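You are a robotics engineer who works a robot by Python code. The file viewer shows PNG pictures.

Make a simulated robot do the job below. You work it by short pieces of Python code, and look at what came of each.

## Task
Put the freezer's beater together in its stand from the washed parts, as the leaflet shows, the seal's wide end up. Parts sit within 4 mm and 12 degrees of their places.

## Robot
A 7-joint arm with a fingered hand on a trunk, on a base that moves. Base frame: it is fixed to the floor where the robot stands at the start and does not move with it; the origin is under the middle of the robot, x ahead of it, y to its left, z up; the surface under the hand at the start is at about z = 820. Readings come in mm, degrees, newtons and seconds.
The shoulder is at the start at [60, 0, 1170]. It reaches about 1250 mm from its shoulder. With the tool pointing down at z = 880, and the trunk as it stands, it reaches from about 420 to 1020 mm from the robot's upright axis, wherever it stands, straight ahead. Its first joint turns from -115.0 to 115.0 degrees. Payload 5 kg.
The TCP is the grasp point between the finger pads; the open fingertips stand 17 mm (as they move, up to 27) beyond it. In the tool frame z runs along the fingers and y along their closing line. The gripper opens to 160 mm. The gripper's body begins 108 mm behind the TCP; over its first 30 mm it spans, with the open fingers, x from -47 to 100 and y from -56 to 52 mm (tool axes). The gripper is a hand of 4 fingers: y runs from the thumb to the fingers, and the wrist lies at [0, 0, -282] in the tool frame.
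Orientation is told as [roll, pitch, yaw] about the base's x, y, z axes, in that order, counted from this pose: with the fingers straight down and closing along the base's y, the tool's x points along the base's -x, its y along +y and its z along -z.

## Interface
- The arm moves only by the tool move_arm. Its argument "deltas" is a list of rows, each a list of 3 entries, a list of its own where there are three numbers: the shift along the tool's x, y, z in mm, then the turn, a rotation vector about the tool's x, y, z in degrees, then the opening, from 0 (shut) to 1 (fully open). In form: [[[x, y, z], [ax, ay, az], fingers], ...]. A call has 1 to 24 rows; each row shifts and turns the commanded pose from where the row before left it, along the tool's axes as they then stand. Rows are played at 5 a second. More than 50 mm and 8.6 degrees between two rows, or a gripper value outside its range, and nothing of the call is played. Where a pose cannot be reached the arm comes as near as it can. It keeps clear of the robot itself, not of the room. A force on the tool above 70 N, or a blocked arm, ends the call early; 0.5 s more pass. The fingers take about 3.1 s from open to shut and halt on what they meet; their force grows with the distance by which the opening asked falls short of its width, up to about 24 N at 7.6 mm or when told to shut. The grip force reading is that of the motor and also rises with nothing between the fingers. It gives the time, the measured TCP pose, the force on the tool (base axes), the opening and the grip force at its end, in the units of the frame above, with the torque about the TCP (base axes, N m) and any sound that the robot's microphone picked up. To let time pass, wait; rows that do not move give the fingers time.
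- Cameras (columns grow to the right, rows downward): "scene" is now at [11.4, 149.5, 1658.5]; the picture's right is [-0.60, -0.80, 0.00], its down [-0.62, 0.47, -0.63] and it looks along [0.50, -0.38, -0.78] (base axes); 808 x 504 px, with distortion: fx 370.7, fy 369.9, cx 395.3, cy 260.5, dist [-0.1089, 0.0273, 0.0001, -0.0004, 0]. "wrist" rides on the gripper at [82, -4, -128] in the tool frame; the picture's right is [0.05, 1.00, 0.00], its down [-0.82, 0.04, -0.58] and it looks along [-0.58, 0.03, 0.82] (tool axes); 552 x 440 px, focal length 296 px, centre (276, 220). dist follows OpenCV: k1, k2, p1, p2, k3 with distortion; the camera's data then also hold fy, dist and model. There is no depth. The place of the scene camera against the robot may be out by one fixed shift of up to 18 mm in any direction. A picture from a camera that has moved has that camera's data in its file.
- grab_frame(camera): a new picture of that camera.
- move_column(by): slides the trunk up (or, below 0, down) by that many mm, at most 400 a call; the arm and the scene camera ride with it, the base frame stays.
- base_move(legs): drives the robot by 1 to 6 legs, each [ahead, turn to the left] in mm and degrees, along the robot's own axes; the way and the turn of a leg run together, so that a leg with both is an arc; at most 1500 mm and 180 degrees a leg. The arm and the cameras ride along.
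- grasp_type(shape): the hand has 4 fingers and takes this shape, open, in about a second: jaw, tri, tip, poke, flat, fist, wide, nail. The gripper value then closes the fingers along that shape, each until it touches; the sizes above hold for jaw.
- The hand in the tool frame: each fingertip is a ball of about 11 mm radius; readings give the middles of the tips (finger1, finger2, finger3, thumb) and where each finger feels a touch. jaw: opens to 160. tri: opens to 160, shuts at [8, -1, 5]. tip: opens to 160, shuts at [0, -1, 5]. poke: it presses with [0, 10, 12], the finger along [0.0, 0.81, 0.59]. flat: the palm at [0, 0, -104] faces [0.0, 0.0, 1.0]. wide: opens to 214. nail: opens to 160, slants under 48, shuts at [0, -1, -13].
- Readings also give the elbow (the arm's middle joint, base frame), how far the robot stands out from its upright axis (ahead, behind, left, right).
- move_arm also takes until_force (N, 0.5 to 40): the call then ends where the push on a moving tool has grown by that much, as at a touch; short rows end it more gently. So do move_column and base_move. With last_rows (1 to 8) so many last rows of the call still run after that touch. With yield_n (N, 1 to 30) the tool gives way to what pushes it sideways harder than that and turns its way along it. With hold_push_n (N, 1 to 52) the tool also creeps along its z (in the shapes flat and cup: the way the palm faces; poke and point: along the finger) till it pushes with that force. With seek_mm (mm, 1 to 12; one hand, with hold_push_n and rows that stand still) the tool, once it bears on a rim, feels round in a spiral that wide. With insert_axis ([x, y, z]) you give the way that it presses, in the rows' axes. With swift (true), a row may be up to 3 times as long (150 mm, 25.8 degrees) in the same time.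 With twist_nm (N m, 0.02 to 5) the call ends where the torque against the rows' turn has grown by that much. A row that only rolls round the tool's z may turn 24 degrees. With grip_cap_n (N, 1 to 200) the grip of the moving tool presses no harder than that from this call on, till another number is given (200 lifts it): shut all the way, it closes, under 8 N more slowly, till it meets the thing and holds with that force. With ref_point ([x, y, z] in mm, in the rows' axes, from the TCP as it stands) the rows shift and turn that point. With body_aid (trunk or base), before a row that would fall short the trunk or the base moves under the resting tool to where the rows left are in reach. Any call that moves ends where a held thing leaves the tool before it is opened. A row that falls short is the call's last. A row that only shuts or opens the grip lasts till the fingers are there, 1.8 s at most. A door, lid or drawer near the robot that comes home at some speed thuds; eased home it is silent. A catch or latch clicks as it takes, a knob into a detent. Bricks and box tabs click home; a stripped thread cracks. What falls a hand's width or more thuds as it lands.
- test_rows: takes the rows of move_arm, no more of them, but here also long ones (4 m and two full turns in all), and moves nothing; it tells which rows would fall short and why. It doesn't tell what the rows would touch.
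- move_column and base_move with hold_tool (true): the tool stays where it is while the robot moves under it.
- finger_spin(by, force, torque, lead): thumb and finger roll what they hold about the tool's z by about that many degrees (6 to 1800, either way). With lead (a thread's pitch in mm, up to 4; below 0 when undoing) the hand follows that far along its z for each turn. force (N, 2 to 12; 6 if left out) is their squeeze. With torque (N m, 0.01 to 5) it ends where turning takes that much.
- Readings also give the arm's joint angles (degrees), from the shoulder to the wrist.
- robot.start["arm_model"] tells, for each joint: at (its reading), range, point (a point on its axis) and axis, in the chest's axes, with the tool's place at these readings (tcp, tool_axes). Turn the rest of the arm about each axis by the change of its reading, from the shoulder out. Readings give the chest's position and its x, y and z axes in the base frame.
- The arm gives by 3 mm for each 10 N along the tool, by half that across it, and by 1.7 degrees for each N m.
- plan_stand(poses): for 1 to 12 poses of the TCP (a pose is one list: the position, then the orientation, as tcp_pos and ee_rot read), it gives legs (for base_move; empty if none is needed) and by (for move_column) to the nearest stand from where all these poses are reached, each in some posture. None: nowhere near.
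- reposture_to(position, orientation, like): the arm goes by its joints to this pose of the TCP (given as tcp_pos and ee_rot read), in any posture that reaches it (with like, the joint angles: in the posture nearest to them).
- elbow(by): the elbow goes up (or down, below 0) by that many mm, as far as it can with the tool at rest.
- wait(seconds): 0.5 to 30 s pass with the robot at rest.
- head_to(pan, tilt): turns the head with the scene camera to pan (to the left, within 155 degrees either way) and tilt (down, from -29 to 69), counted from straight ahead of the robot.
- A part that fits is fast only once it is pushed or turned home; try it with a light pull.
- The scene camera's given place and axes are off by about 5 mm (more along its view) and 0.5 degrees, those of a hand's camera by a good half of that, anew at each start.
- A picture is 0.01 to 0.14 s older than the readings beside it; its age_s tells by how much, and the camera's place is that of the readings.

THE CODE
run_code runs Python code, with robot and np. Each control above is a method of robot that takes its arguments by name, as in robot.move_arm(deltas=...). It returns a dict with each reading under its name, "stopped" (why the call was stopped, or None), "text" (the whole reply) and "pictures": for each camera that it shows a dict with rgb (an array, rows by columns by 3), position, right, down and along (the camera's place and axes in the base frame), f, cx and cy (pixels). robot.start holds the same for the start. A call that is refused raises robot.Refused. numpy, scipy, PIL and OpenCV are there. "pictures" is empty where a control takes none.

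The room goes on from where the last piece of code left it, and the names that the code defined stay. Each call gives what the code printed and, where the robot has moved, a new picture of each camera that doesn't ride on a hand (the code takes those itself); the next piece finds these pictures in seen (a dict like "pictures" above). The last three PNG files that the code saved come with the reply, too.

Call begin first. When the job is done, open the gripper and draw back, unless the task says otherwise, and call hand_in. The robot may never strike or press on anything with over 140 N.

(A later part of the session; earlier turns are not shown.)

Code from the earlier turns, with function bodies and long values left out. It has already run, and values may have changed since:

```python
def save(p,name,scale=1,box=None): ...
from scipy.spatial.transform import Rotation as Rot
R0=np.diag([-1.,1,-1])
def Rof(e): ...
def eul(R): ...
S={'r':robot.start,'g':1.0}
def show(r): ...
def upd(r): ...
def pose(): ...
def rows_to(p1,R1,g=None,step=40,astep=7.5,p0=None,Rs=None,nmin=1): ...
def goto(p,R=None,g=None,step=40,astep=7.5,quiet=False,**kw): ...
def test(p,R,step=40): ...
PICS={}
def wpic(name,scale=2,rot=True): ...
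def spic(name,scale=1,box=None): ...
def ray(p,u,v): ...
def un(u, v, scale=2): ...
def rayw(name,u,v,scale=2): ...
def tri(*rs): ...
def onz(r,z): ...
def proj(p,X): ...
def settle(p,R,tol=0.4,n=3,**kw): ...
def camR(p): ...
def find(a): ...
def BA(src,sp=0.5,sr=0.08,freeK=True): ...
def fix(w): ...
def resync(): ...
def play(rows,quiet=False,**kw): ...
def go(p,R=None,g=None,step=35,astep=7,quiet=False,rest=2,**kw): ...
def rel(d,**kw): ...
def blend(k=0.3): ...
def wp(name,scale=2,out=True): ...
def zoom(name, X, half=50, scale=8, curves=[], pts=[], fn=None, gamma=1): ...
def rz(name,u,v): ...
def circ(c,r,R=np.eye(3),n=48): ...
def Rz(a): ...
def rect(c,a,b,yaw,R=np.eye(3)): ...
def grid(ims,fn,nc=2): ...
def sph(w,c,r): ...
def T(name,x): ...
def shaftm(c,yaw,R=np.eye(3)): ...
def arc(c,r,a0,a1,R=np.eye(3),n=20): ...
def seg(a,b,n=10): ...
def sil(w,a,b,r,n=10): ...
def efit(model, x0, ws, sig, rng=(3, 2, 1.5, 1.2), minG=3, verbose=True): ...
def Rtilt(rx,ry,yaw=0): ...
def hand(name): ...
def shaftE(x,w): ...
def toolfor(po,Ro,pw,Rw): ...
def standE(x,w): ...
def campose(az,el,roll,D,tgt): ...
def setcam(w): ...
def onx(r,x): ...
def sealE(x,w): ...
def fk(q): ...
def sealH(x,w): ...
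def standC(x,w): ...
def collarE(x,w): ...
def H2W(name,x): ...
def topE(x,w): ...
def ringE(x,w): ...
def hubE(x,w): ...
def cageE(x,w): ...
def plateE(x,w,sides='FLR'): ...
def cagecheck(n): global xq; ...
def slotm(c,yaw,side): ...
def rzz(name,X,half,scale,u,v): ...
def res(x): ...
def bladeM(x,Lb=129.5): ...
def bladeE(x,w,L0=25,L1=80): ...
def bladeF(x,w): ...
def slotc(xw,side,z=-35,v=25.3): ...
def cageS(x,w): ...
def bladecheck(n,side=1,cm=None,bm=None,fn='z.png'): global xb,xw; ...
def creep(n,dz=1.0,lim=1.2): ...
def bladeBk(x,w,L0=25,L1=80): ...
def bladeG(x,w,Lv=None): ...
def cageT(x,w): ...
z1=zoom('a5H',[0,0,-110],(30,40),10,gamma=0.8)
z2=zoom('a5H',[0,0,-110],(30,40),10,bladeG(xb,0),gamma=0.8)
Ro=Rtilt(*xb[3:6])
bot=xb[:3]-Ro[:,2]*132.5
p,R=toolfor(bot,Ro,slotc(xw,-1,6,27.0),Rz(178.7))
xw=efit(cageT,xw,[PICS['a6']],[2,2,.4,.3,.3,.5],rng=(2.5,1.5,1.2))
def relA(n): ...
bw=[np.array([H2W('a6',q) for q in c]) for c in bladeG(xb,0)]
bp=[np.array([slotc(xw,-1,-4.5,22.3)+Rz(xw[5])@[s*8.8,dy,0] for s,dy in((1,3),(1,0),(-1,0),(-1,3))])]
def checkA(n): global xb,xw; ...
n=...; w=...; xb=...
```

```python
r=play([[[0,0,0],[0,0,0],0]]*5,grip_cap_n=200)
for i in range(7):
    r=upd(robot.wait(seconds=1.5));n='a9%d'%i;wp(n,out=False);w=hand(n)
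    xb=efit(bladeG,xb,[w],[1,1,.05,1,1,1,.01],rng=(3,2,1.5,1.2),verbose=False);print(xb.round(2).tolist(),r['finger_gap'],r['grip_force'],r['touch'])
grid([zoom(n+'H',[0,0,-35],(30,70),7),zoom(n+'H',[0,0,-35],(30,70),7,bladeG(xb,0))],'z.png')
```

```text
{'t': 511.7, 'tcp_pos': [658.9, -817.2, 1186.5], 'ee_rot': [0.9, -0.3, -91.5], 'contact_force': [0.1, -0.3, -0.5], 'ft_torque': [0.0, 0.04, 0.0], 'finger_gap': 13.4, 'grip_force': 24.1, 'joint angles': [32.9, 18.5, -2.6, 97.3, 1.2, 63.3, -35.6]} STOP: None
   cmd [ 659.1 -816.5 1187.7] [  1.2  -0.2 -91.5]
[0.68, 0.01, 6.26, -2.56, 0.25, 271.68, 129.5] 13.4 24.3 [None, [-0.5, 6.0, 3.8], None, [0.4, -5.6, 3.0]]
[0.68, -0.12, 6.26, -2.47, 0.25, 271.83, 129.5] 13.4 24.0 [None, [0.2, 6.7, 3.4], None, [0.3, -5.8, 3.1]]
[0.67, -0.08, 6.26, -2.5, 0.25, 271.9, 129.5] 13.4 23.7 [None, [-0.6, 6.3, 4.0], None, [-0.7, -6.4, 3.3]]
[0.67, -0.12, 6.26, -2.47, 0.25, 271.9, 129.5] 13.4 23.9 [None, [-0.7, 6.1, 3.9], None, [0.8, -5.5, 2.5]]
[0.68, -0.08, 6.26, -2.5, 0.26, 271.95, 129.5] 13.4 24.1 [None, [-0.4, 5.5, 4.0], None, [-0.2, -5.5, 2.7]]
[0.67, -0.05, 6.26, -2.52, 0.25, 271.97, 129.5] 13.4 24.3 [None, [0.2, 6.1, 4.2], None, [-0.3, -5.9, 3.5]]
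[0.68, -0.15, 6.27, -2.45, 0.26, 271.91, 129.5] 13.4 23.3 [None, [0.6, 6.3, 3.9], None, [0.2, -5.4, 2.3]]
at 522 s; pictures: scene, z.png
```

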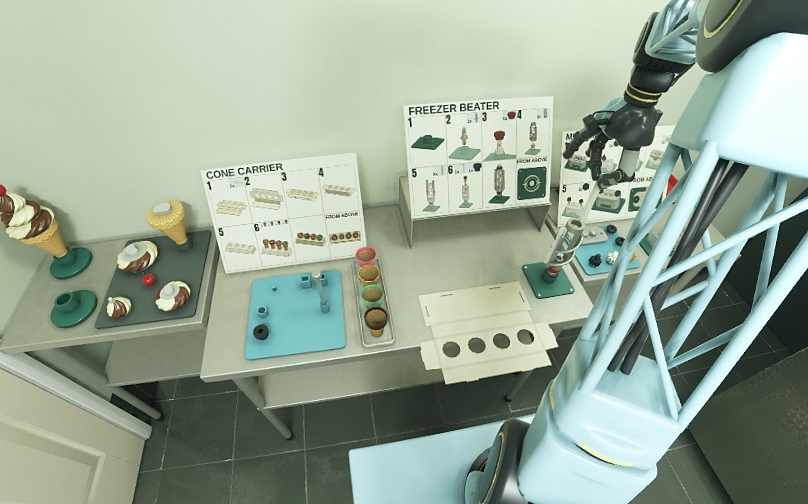

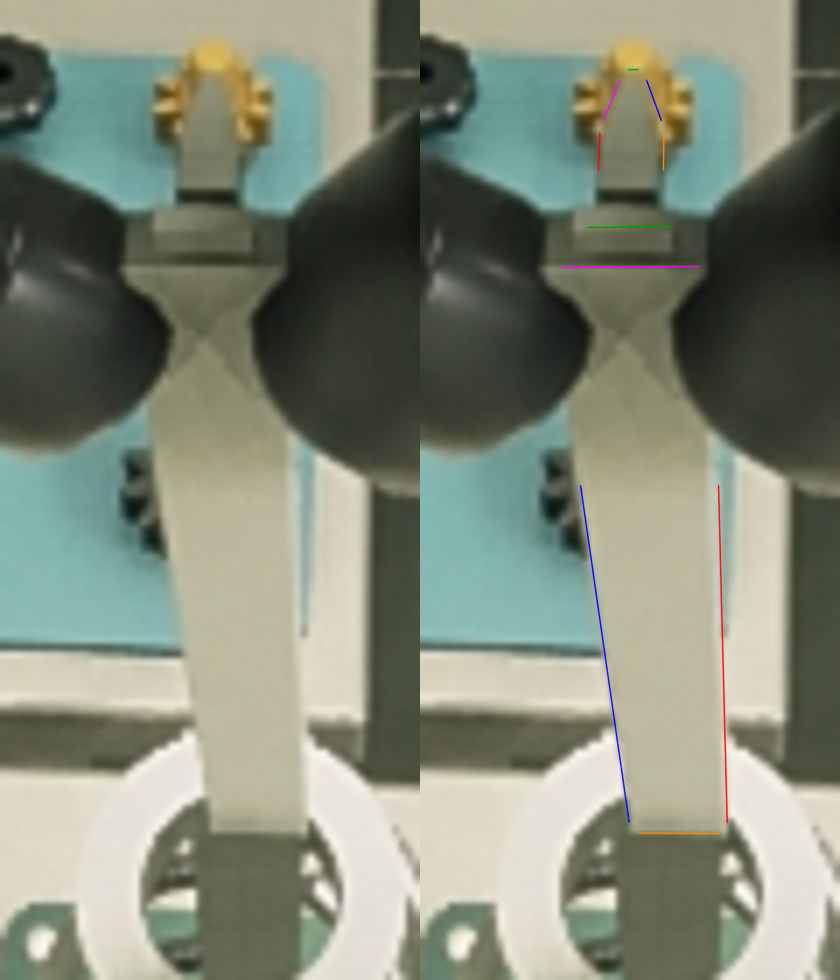

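```python
blend(0.3)
xw=np.array([658.0,-812.0,1047.8,0,0,-1.2]);xb[5]=271.5
Ro=Rtilt(*xb[3:6]);bot=xb[:3]-Ro[:,2]*132.5
p,R=toolfor(bot,Ro,slotc(xw,-1,10,27.5),Rz(178.8));go(p,R,step=6,astep=1,quiet=True)
r=rel([0,0,-38],step=3,until_force=2,rest=3)
d=checkA('a10')
```

```text
{'t': 527.0, 'tcp_pos': [658.5, -838.1, 1145.3], 'ee_rot': [2.4, -0.2, -92.6], 'contact_force': [-0.5, -0.2, 0.0], 'ft_torque': [-0.01, -0.01, 0.0], 'finger_gap': 13.4, 'grip_force': 23.9, 'joint angles': [34.6, 21.0, -3.0, 99.1, 2.7, 57.8, -37.5]} STOP: None
   cmd [ 657.9 -838.9 1146. ] [  2.5  -0.3 -92.7]
fit [ 6.9000e-01 -2.0000e-01  6.2700e+00 -2.3100e+00  2.6000e-01  2.7161e+02
  1.2950e+02] sd [0.07 0.07 0.05 0.07 0.01 0.3  0.01] rms px 0.43 used 79 / 80
fit [ 6.57510e+02 -8.12250e+02  1.04745e+03  0.00000e+00 -5.00000e-02
 -1.31000e+00] sd [0.05 0.09 0.35 0.05 0.05 0.13] rms px 0.28 used 131 / 148
end - slot [ 0.49 -1.41  6.31] rot [ 1.7906e+02  8.0000e-02 -5.0000e-02] axis [-1.4e-03 -8.0e-04  1.0e+00]
at 527 s; pictures: scene, z.png
```

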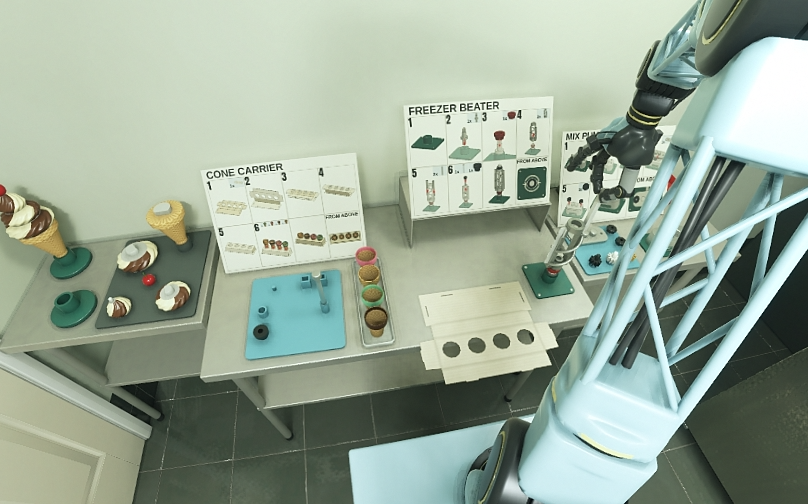

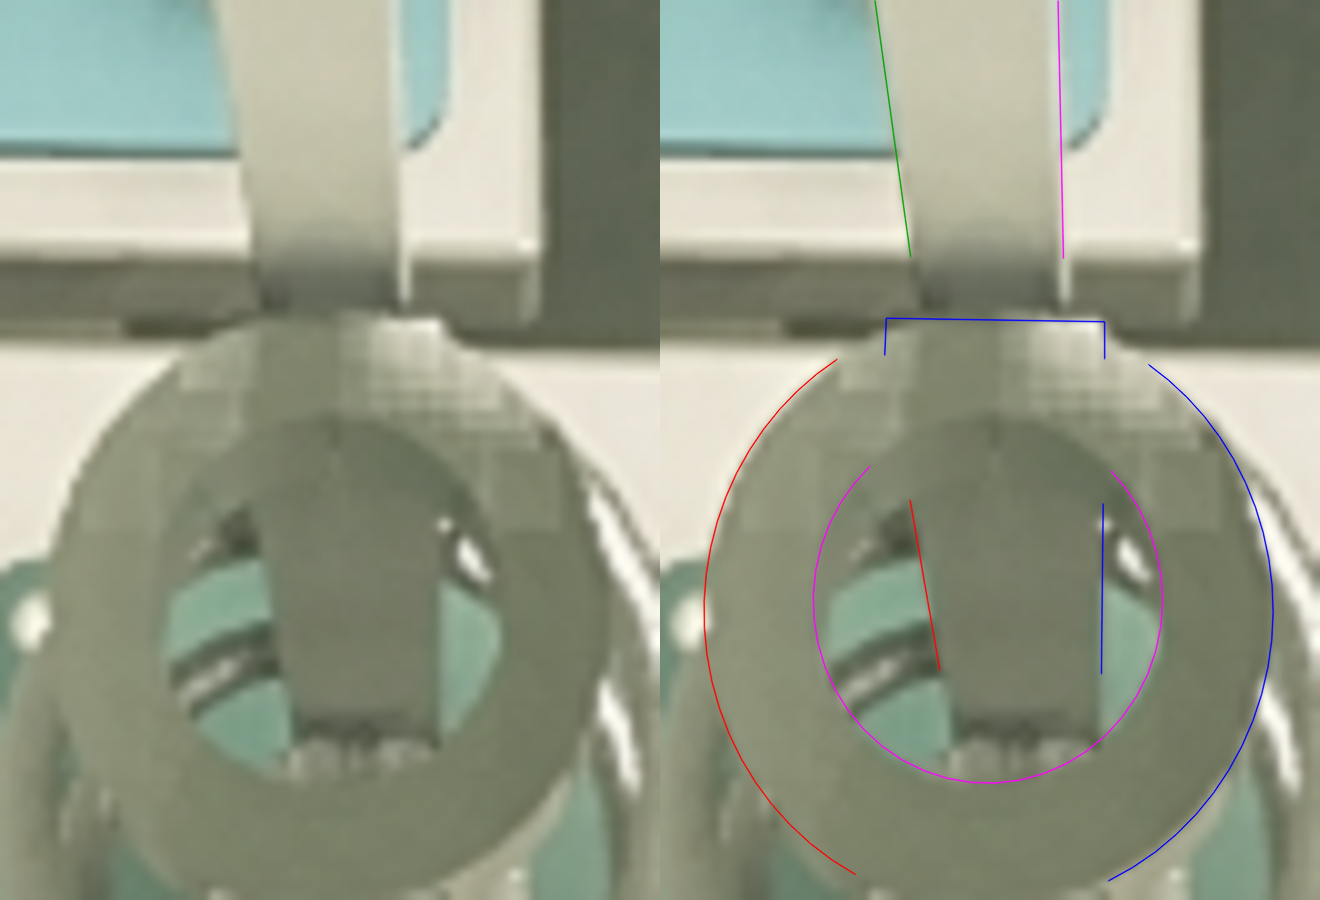

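```python
rel([-0.3,1.7,0],quiet=True)
r=rel([0,0,-4],step=2,rest=3)
d=checkA('a11')
```

```text
{'t': 528.8, 'tcp_pos': [657.8, -836.5, 1141.1], 'ee_rot': [2.4, -0.2, -92.6], 'contact_force': [0.1, 0.6, 0.3], 'ft_torque': [0.01, 0.02, -0.01], 'finger_gap': 13.4, 'grip_force': 24.5, 'joint angles': [34.6, 21.0, -3.0, 99.7, 2.8, 57.3, -37.4]} STOP: None
   cmd [ 657.6 -837.2 1142. ] [  2.5  -0.3 -92.7]
fit [ 6.7000e-01 -1.8000e-01  6.2600e+00 -2.3600e+00  2.6000e-01  2.7166e+02
  1.2950e+02] sd [0.07 0.07 0.05 0.07 0.01 0.29 0.01] rms px 0.4 used 77 / 80
fit [ 6.57890e+02 -8.12430e+02  1.04792e+03  5.00000e-02  5.00000e-02
 -1.47000e+00] sd [0.05 0.08 0.27 0.07 0.05 0.12] rms px 0.28 used 130 / 148
end - slot [-0.82  0.2   2.02] rot [ 1.7903e+02  1.0000e-02 -4.0000e-02] axis [-2.e-04 -7.e-04  1.e+00]
at 529 s; pictures: scene, z.png
```

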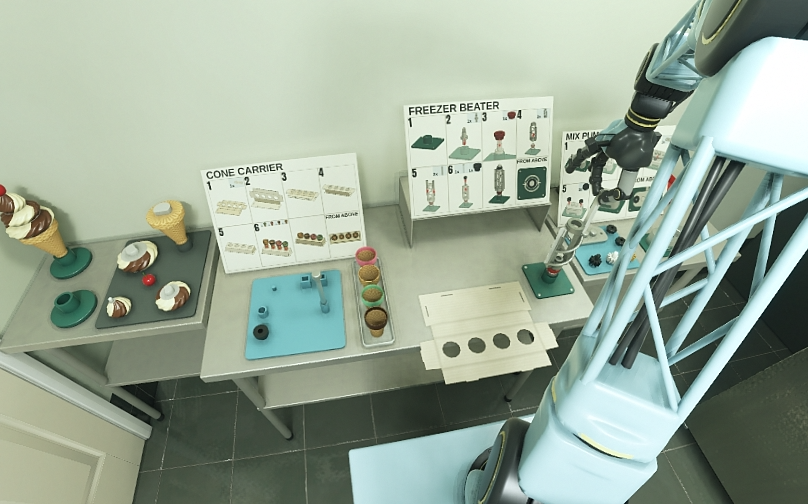

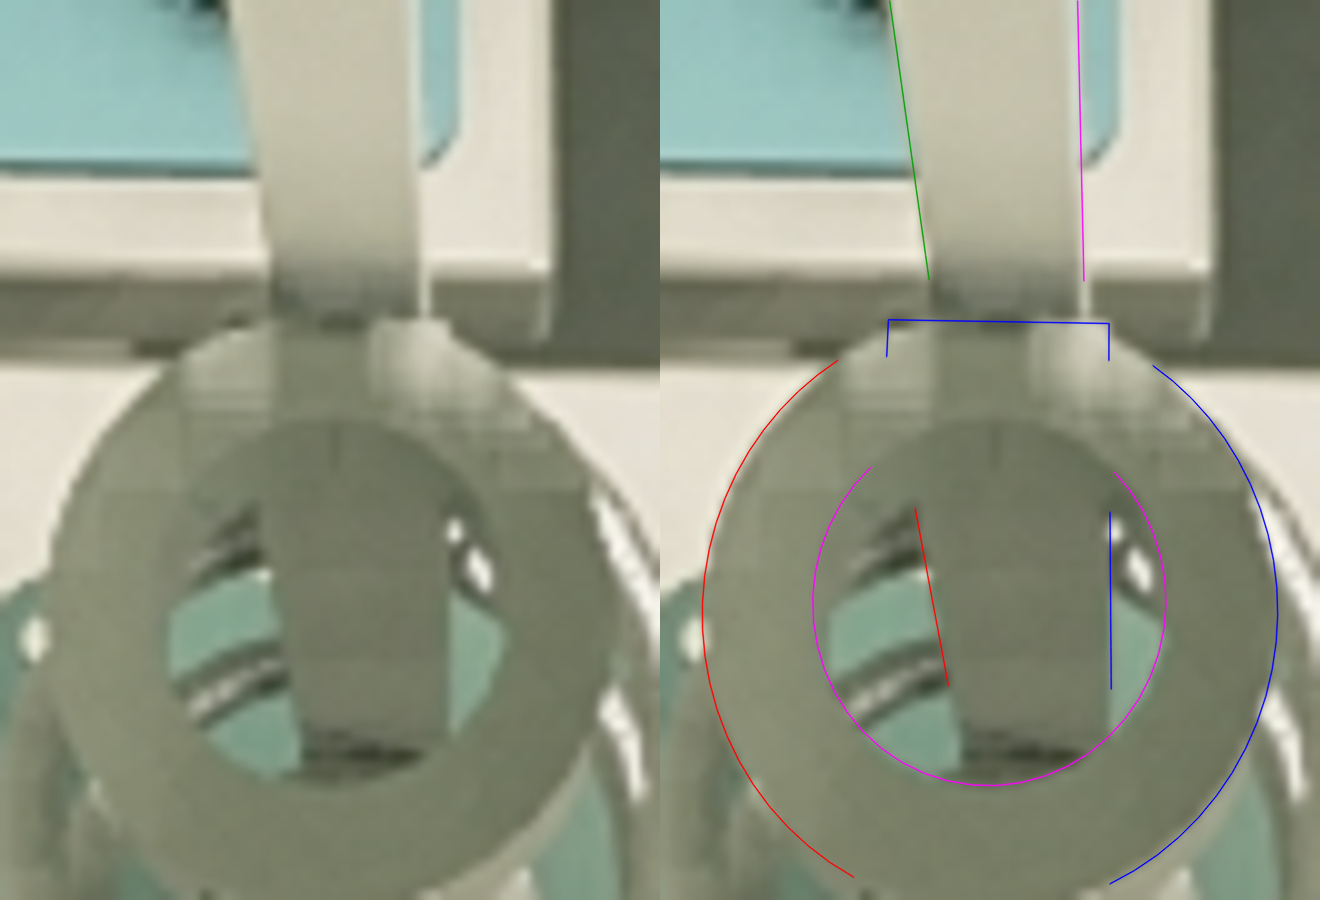

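```python
for i in range(4):
    if abs(d[0])<0.28 and -0.1<d[1]<0.9: break
    rel([-0.8*d[0],0.7*(0.4-d[1]),0],quiet=True,rest=3)
    d=checkA('a12_%d'%i)
```

```text
fit [ 6.800e-01 -1.900e-01  6.260e+00 -2.370e+00  2.600e-01  2.717e+02
  1.295e+02] sd [0.07 0.07 0.05 0.07 0.01 0.28 0.01] rms px 0.37 used 77 / 80
fit [ 6.57970e+02 -8.12380e+02  1.04773e+03  3.00000e-02  5.00000e-02
 -1.51000e+00] sd [0.05 0.08 0.25 0.06 0.05 0.12] rms px 0.26 used 131 / 148
end - slot [-0.79  0.14  2.3 ] rot [ 1.7907e+02  0.0000e+00 -4.0000e-02] axis [-1.e-04 -6.e-04  1.e+00]
fit [ 6.7000e-01 -1.2000e-01  6.2600e+00 -2.4100e+00  2.5000e-01  2.7181e+02
  1.2950e+02] sd [0.07 0.08 0.05 0.08 0.01 0.3  0.01] rms px 0.4 used 77 / 80
fit [ 6.58050e+02 -8.12660e+02  1.04798e+03  3.00000e-02 -5.00000e-02
 -1.47000e+00] sd [0.05 0.08 0.27 0.05 0.05 0.13] rms px 0.29 used 132 / 148
end - slot [0.2  0.08 3.73] rot [ 1.7923e+02  4.0000e-02 -7.0000e-02] axis [-6.0e-04 -1.3e-03  1.0e+00]
at 531 s; pictures: scene, z.png
```

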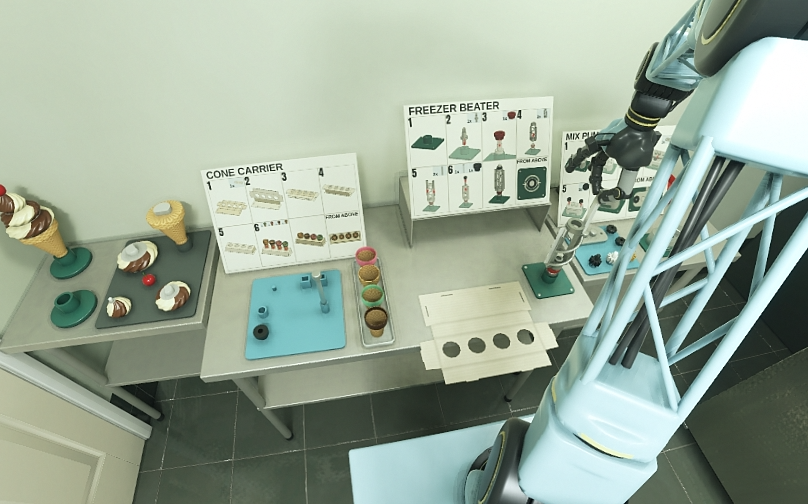

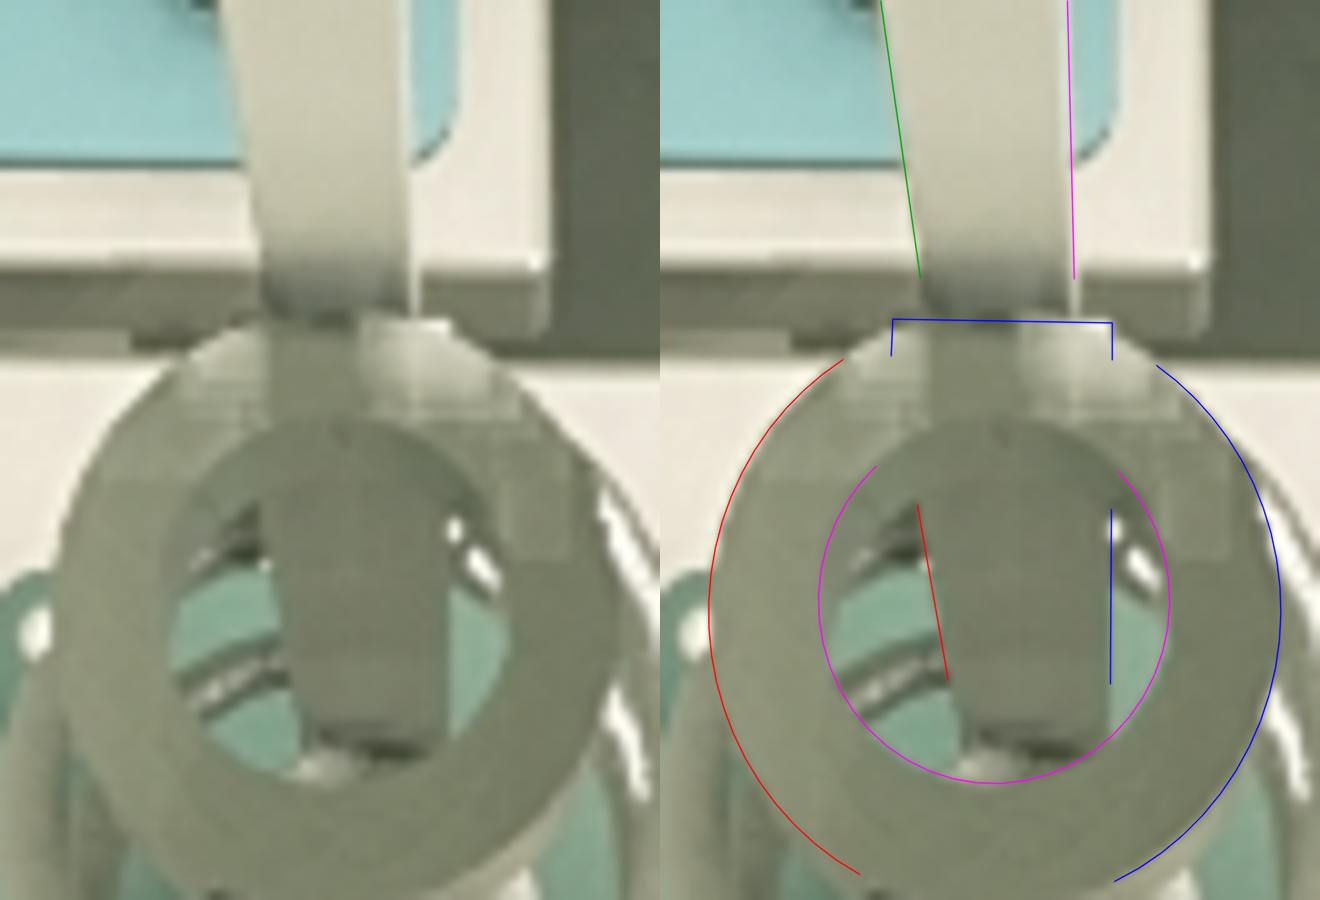

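```python
import io,contextlib
f0=np.mean([upd(robot.wait(seconds=0.6))['mean force'] for _ in range(2)],0)
for i in range(11):
    r=rel([0,0,-1],rest=4,quiet=True);f=np.array(r['mean force'])-f0
    with contextlib.redirect_stdout(io.StringIO()): d=checkA('a13_%d'%i)
    print(S['cmd'][0][2].round(1),f.round(2),'d',d.round(2),'tilt',xb[3].round(2),'cage',xw.round(1).tolist())
    if f[2]>1.0 or np.linalg.norm(f[:2])>1.3: break
```

```text
1141.0 [ 0.04 -0.01  0.05] d [ 0.23 -0.11  2.24] tilt -2.42 cage [657.9, -812.1, 1047.6, 0.0, -0.0, -1.4]
1140.0 [-0.28 -0.02  0.31] d [ 0.42 -0.29  0.99] tilt -2.41 cage [658.4, -812.4, 1047.8, 0.0, -0.1, -1.5]
1139.0 [ 0.14 -0.01 -0.18] d [0.5  0.57 0.18] tilt -2.52 cage [658.0, -811.9, 1048.2, 0.1, 0.0, -1.5]
1138.0 [ 0.07 -0.13 -0.05] d [ 0.76  0.11 -1.25] tilt -2.48 cage [658.1, -812.5, 1047.8, 0.4, 0.2, -1.4]
1137.0 [ 0.38 -0.27  0.56] d [ 0.85  0.04 -2.63] tilt -2.43 cage [658.2, -812.7, 1047.9, 0.3, 0.2, -1.3]
1136.0 [-0.26  0.29  0.36] d [ 0.92  0.11 -2.64] tilt -2.4 cage [658.1, -812.6, 1047.8, 0.1, 0.1, -1.4]
1135.0 [ 0.21 -0.08  0.11] d [ 0.74  0.03 -3.58] tilt -2.46 cage [657.9, -811.9, 1048.2, 0.2, 0.1, -1.3]
1134.0 [-0.07  0.04  0.04] d [ 0.77 -0.19 -5.39] tilt -2.46 cage [658.1, -812.4, 1047.7, 0.0, 0.1, -1.4]
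1133.0 [-0.1   0.05 -0.26] d [ 1.07  0.83 -5.79] tilt -2.47 cage [657.9, -811.8, 1046.4, -1.0, -0.3, -2.8]
1132.0 [0.1  0.38 0.1 ] d [ 0.77 -0.35 -7.73] tilt -2.48 cage [658.3, -811.7, 1047.6, 0.0, 0.1, -1.1]
1131.0 [0.03 0.15 0.04] d [ 0.82 -0.47 -8.71] tilt -2.48 cage [658.5, -812.1, 1047.7, 0.0, 0.1, -1.0]
at 544 s; pictures: scene, z.png
```

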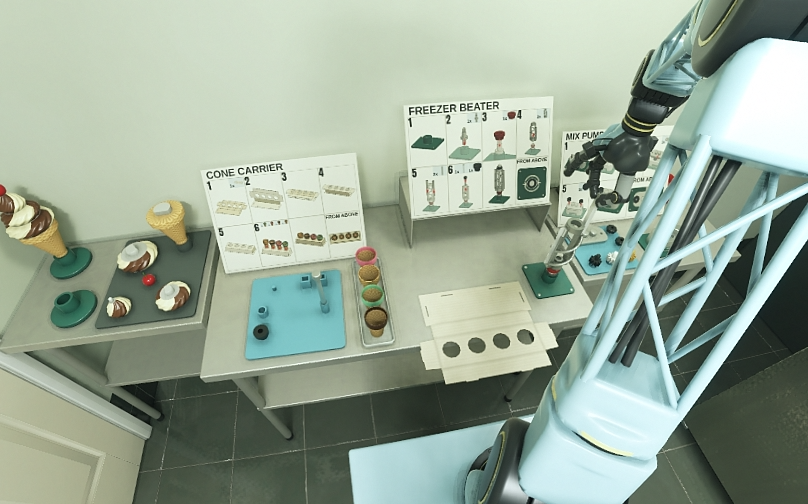

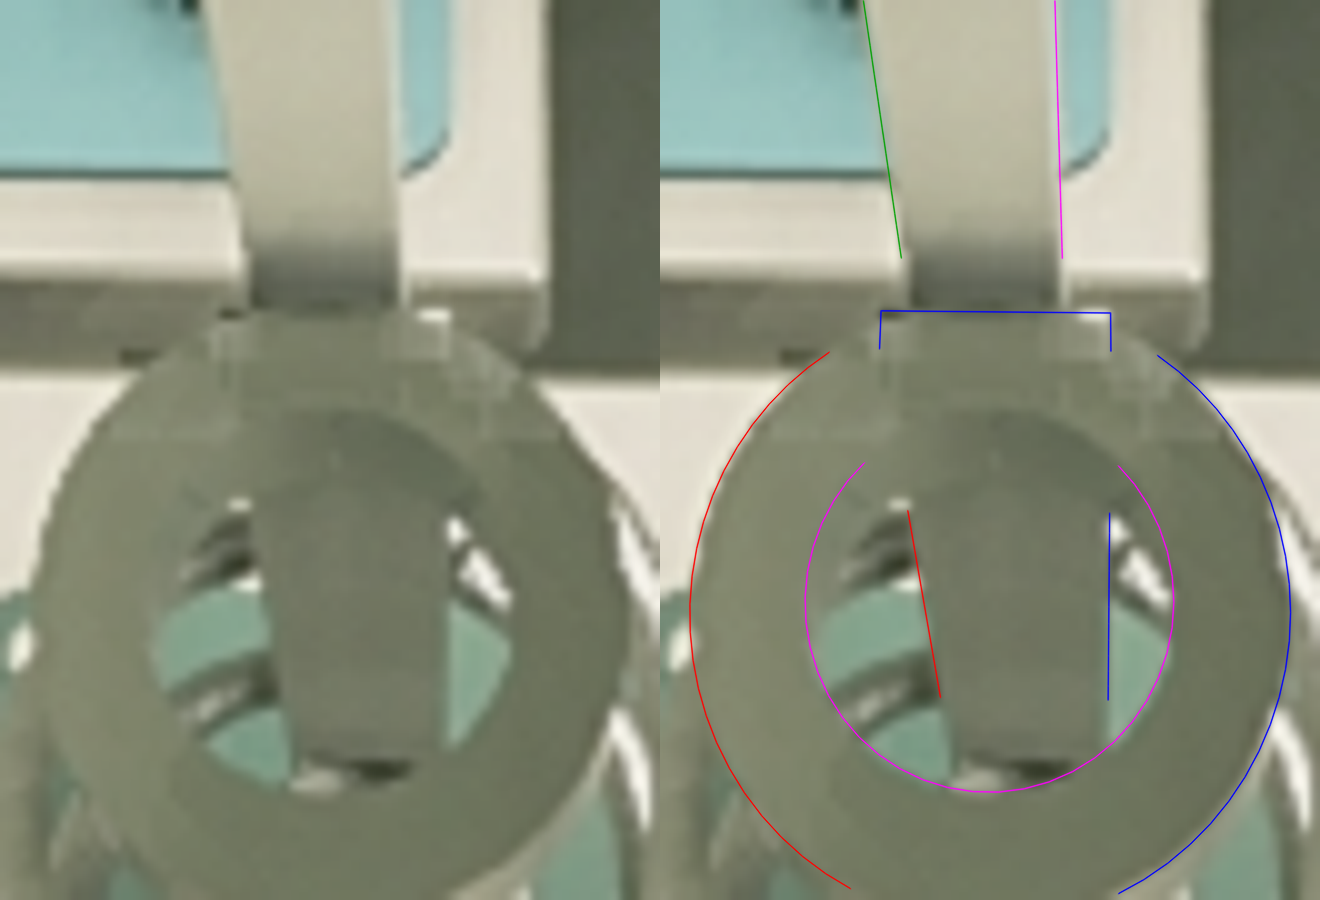

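```python
r=rel([-0.6,0.2,-20],step=2,until_force=2,rest=3);print(r.get('mean force'))
if not r['stopped']:
    r=rel([0,0,-40],step=2,until_force=2,rest=3);print(r.get('mean force'),r.get('touch'))
wp('a14',out=False)
zoom('a14',slotc(xw,0,-20),(70,90),6,fn='z.png');
```

```text
{'t': 546.9, 'tcp_pos': [659.2, -836.2, 1111.0], 'ee_rot': [2.4, -0.2, -92.6], 'contact_force': [0.7, 0.9, -0.5], 'ft_torque': [0.01, -0.01, 0.01], 'finger_gap': 13.4, 'grip_force': 24.2, 'joint angles': [34.5, 22.6, -3.0, 101.4, 2.9, 54.0, -37.5]} STOP: None
   cmd [ 658.3 -836.6 1111. ] [  2.5  -0.3 -92.7]
[-0.77, -0.2, 0.0]
{'t': 551.7, 'tcp_pos': [659.5, -836.6, 1071.6], 'ee_rot': [2.4, -0.2, -92.6], 'contact_force': [0.1, -0.5, -1.0], 'ft_torque': [0.01, -0.03, -0.02], 'finger_gap': 13.4, 'grip_force': 24.1, 'joint angles': [34.6, 24.9, -2.9, 103.4, 3.2, 49.7, -37.9]} STOP: None
   cmd [ 658.3 -836.6 1071. ] [  2.5  -0.3 -92.7]
[-0.13, 0.22, -0.22] [None, [0.6, 6.4, 3.5], None, [0.1, -6.2, 2.5]]
at 552 s; pictures: scene, z.png
```

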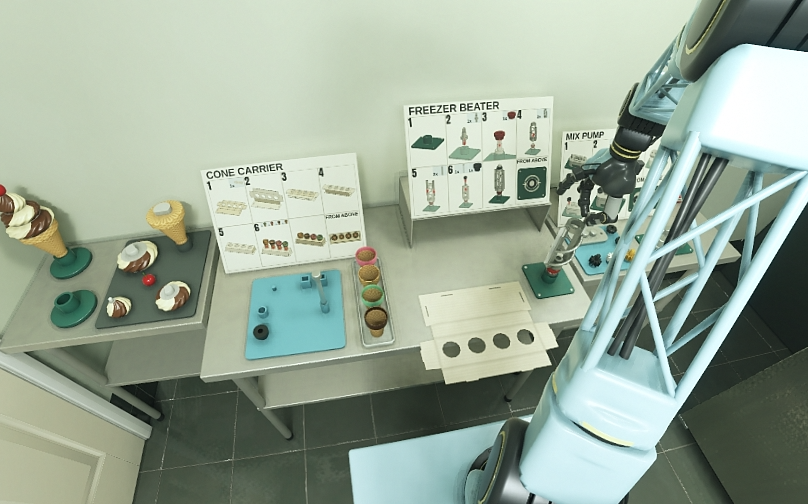

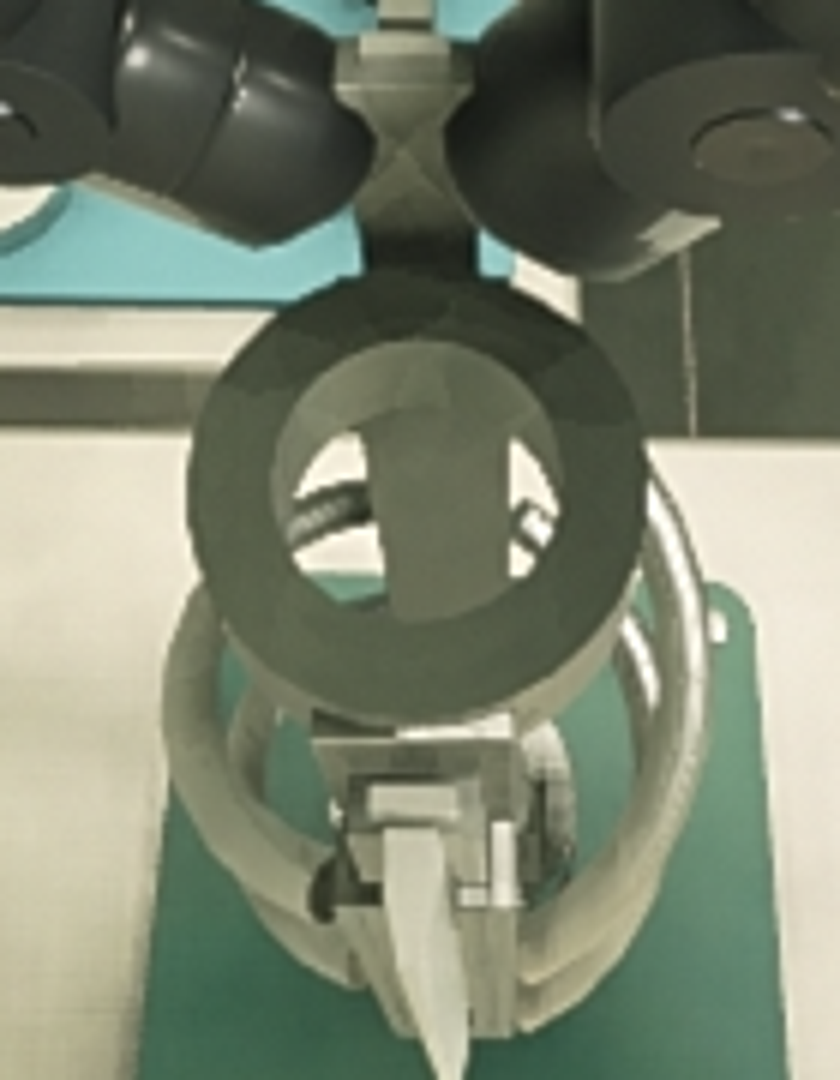

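```python
r=play([[[0,0,0],[0,0,0],g] for g in (0.07,0.1,0.2,0.2,0.2)],quiet=True)
upd(robot.wait(seconds=1));rel([0,0,35],quiet=True)
go([640,-812,1100],[0,0,0],g=1,quiet=True);blend(0.3)
go([640,-812,1075],[0,-15,0],quiet=True,astep=5,step=15);blend(0.3);wp('e1',out=False)
go([600,-812,1075],[0,-20,0],quiet=True,astep=5,step=15)
go([575,-812,985],[0,-25,0],quiet=True,astep=5,step=15,until_force=4);blend(0.3);wp('e2',out=False)
go([590,-800,1100],[0,-10,0],quiet=True,astep=5,step=20)
xw=efit(cageE,[658,-812,1047.8,0,0,-1.3],[PICS['e1']],[2,2,1,1,1,2])
def blades(xw,z=-12): return bladeM(np.r_[slotc(xw,1,z),xw[3:5],xw[5]])+bladeM(np.r_[slotc(xw,-1,z),xw[3:5],xw[5]+180])
grid([zoom('e1',[658,-812,985],(70,115),5,blades(xw)),zoom('e2',[658,-812,950],(70,115),5,blades(xw))],'z.png')
```

```text
fit [ 6.58680e+02 -8.12430e+02  1.04896e+03 -0.00000e+00 -8.00000e-02
 -1.40000e+00] sd [0.15 0.04 0.17 0.04 0.05 0.21] rms px 0.26 used 137 / 150
at 568 s; pictures: scene, z.png
```

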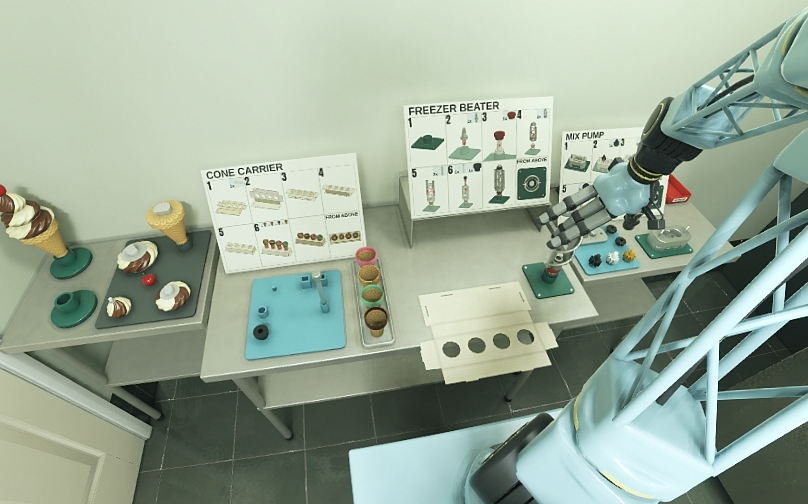

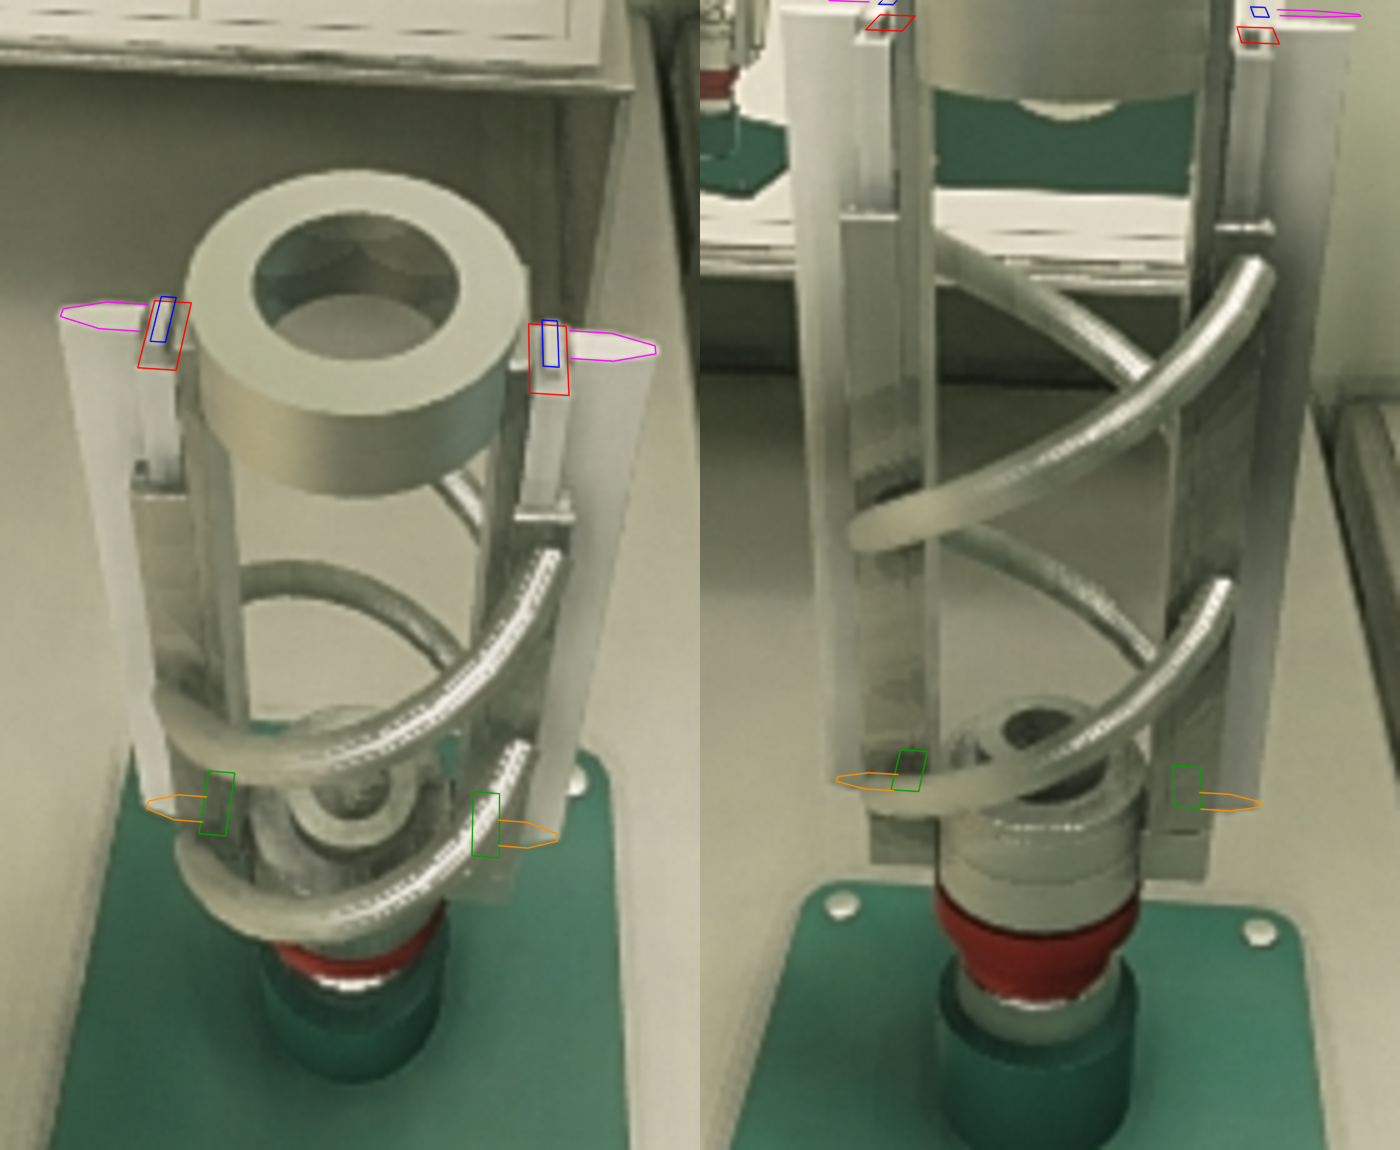

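```python
def bearE(x,w):
    c=np.array(x[:3]);d=w['position']-c;a=np.degrees(np.arctan2(d[1],d[0]))
    return [arc(c,x[3],a+90,a+270,n=24),circ(c,x[4],n=24),arc(c-[0,0,x[5]],x[3],a-55,a+55,n=16)]
xe=efit(bearE,[626.3,-11.3,853.3,19,6.3,11],[PICS[n] for n in('m2','m3','c0','c6','c8','c9','h1','h2','r0')],[2,2,2,2,2,3])
go([620,-600,1150],[0,0,0],quiet=True)
go([615,-20,1100],[0,0,0],g=0.38,quiet=True);blend()
go([624,-11.3,900],step=25,quiet=True);blend(0.3)
upd(robot.wait(seconds=1.5));wp('g1')
y=efit(bearE,xe,[PICS['g1']],[3,3,.3,.01,.01,.01],rng=(5,3,2,1.2))
grid([zoom('h2',xe[:3]-[0,0,10],45,7,bearE(xe,PICS['h2'])+[circ(xe[:3]-[0,0,25.3],12.5)],gamma=0.6),zoom('g1',xe[:3]-[0,0,10],45,7,bearE(y,PICS['g1']),gamma=0.6)],'z.png')
```

```text
fit [626.49 -12.3  855.66  18.56   6.31  12.1 ] sd [0.04 0.03 0.08 0.04 0.03 0.21] rms px 0.46 used 523 / 585
fit [625.97 -11.72 855.49  18.56   6.31  12.1 ] sd [0.13 0.04 0.26 0.01 0.01 0.01] rms px 0.18 used 65 / 65
at 577 s; pictures: scene, g1.png, z.png
```

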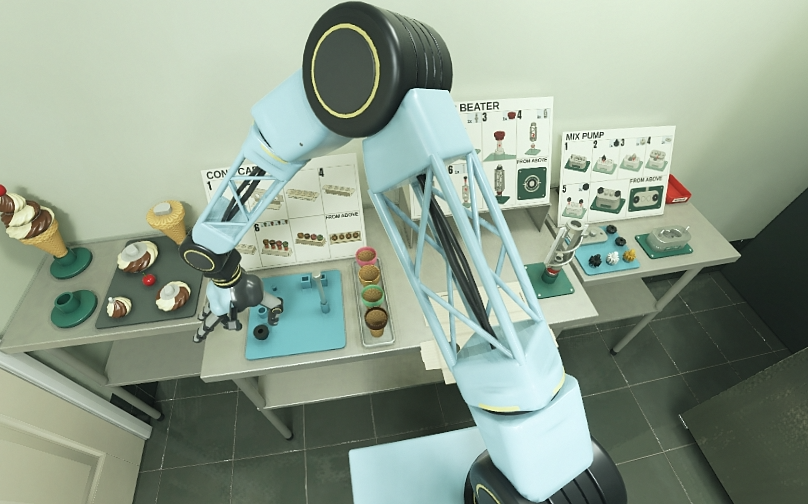

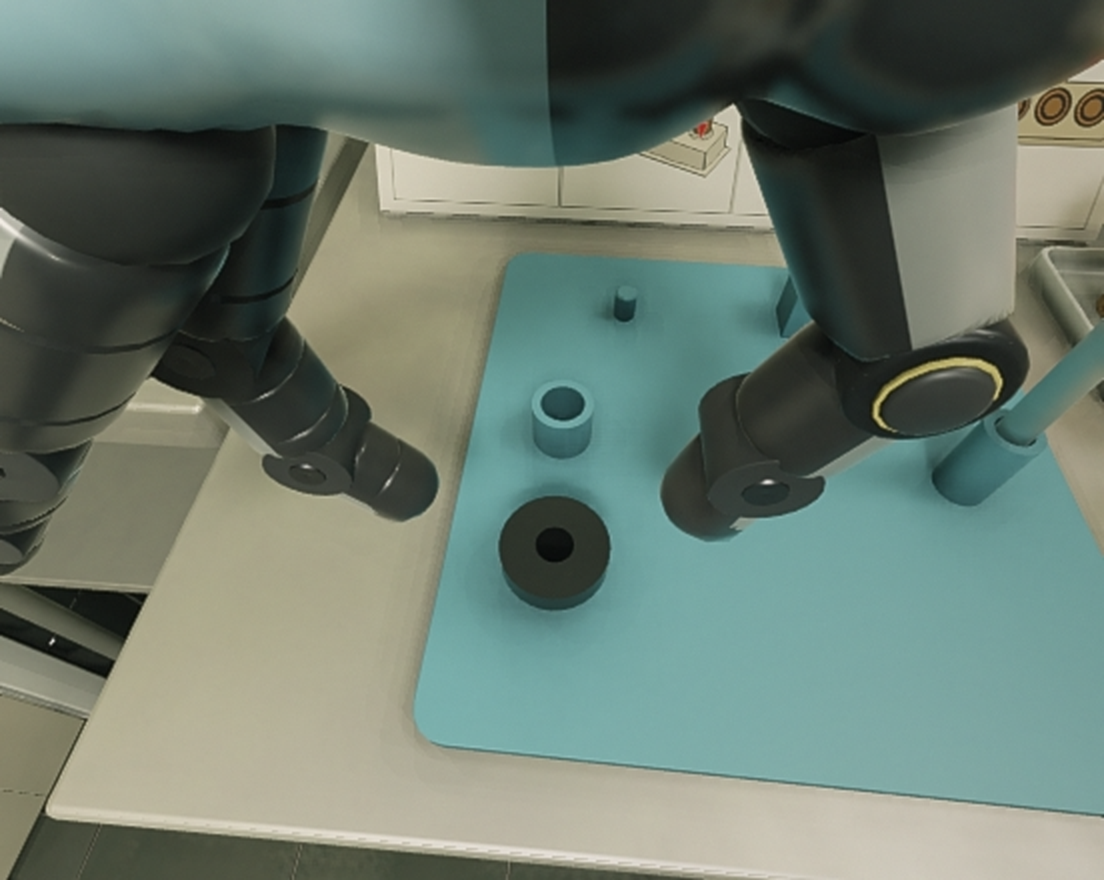

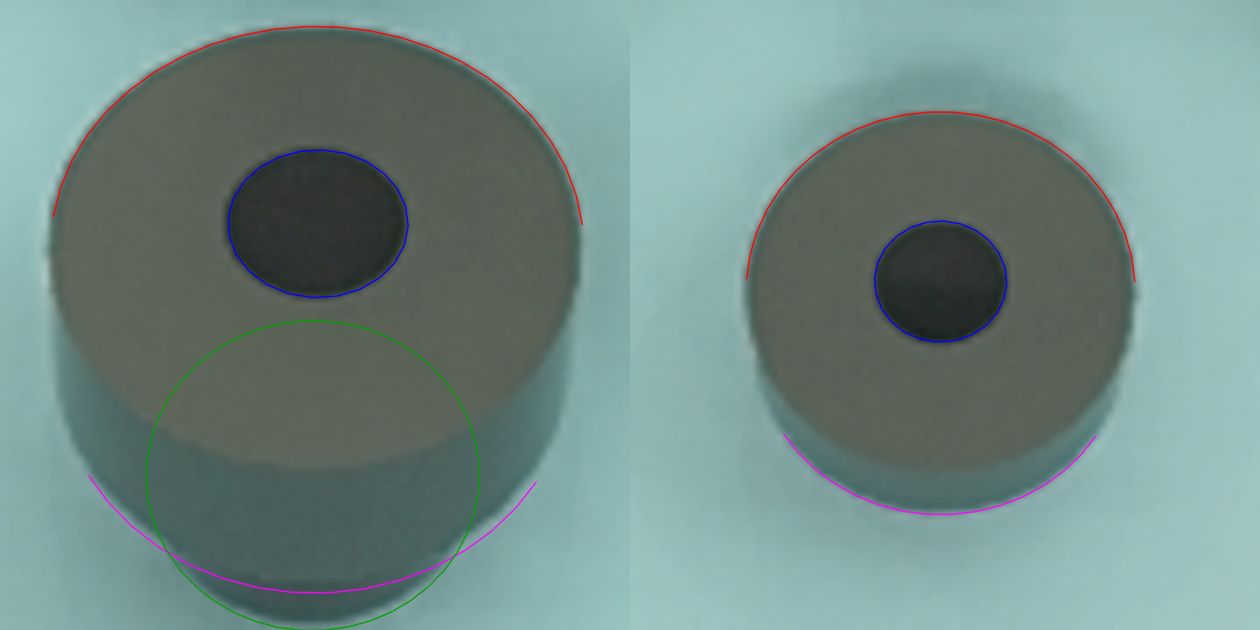

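```python
d=y[:3]-PICS['g1']['T'][0]
r=rel(d+[0,0.3,1.5],step=6,until_force=2.5);wp('g2',out=False)
y=efit(bearE,y,[PICS['g2']],[3,3,.5,.01,.01,.01],rng=(4,2,1.2));d=y[:3]-PICS['g2']['T'][0];print(d)
assert np.abs(d[:2]).max()<3
if abs(d[0])>0.6: rel([d[0],0,0],quiet=True)
r=play([[[0,0,0],[0,0,0],0.27]]*2+[[[0,0,0],[0,0,0],0.2]]*4); print(r['fingertips'],r.get('touch'))
r=rel([0,0,30],step=6);print(r.get('touch'));wp('g3',out=False);w=hand('g3')
def bearH(x,w):
    R=Rtilt(x[3],x[4]);c=np.array(x[:3])
    return [arc(c,18.56,-60,60,R),arc(c,18.5,125,235,R),circ(c,6.31,R,24),arc(c-R[:,2]*x[5],18.56,130,230,R)]
xs=efit(bearH,[0,0,-1.5,0,0,11.8],[w],[2,2,1,3,3,0.3],rng=(4,3,2,1.2))
zoom('g3H',[0,0,-5],(70,60),7,bearH(xs,w),fn='z.png',gamma=0.6);
```

```text
{'t': 579.9, 'tcp_pos': [628.0, -13.0, 854.9], 'ee_rot': [0.1, -0.1, -0.1], 'contact_force': [-0.4, 0.7, 0.2], 'ft_torque': [0.02, 0.0, -0.01], 'finger_gap': 61.5, 'grip_force': 0.1, 'joint angles': [-19.4, 47.1, 30.9, 106.4, -38.5, 37.1, -17.3]} STOP: None
   cmd [627.1 -12.5 855.1] [ 0.  -0.1 -0.1]
fit [626.99 -12.14 855.24  18.56   6.32  12.1 ] sd [0.14 0.04 0.21 0.01 0.01 0.01] rms px 0.22 used 65 / 65
[-0.81171144  0.43938301 -0.06075254]
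{'t': 583.4, 'tcp_pos': [626.5, -12.2, 854.1], 'ee_rot': [0.1, -0.2, -0.1], 'contact_force': [0.7, 0.0, 0.3], 'ft_torque': [-0.02, -0.03, 0.02], 'finger_gap': 33.4, 'grip_force': 5.8, 'joint angles': [-19.5, 47.1, 30.9, 106.5, -38.5, 37.1, -17.2]} STOP: None
   cmd [626.3 -12.5 855.1] [ 0.  -0.1 -0.1]
[[30.0, 105.1, 0.1], [-0.4, 26.4, 6.3], [-30.9, 100.9, 2.0], [-0.4, -28.5, 3.7]] [None, [0.0, 18.2, 6.0], None, [-0.4, -18.7, 4.2]]
{'t': 585.3, 'tcp_pos': [626.3, -12.6, 884.9], 'ee_rot': [0.1, -0.2, -0.1], 'contact_force': [1.0, 0.0, -0.8], 'ft_torque': [0.03, -0.03, -0.01], 'finger_gap': 33.0, 'grip_force': 4.8, 'joint angles': [-18.3, 44.6, 32.7, 106.6, -36.5, 39.5, -18.6]} STOP: None
   cmd [626.3 -12.5 885.1] [ 0.  -0.1 -0.1]
[None, [0.3, 17.3, 6.4], None, [0.3, -18.3, 4.2]]
fit [-0.52 -0.08  1.02 -0.78 -0.91 11.12] sd [0.3  0.05 0.5  0.41 0.54 0.32] rms px 0.19 used 81 / 85
at 585 s; pictures: scene, z.png
```

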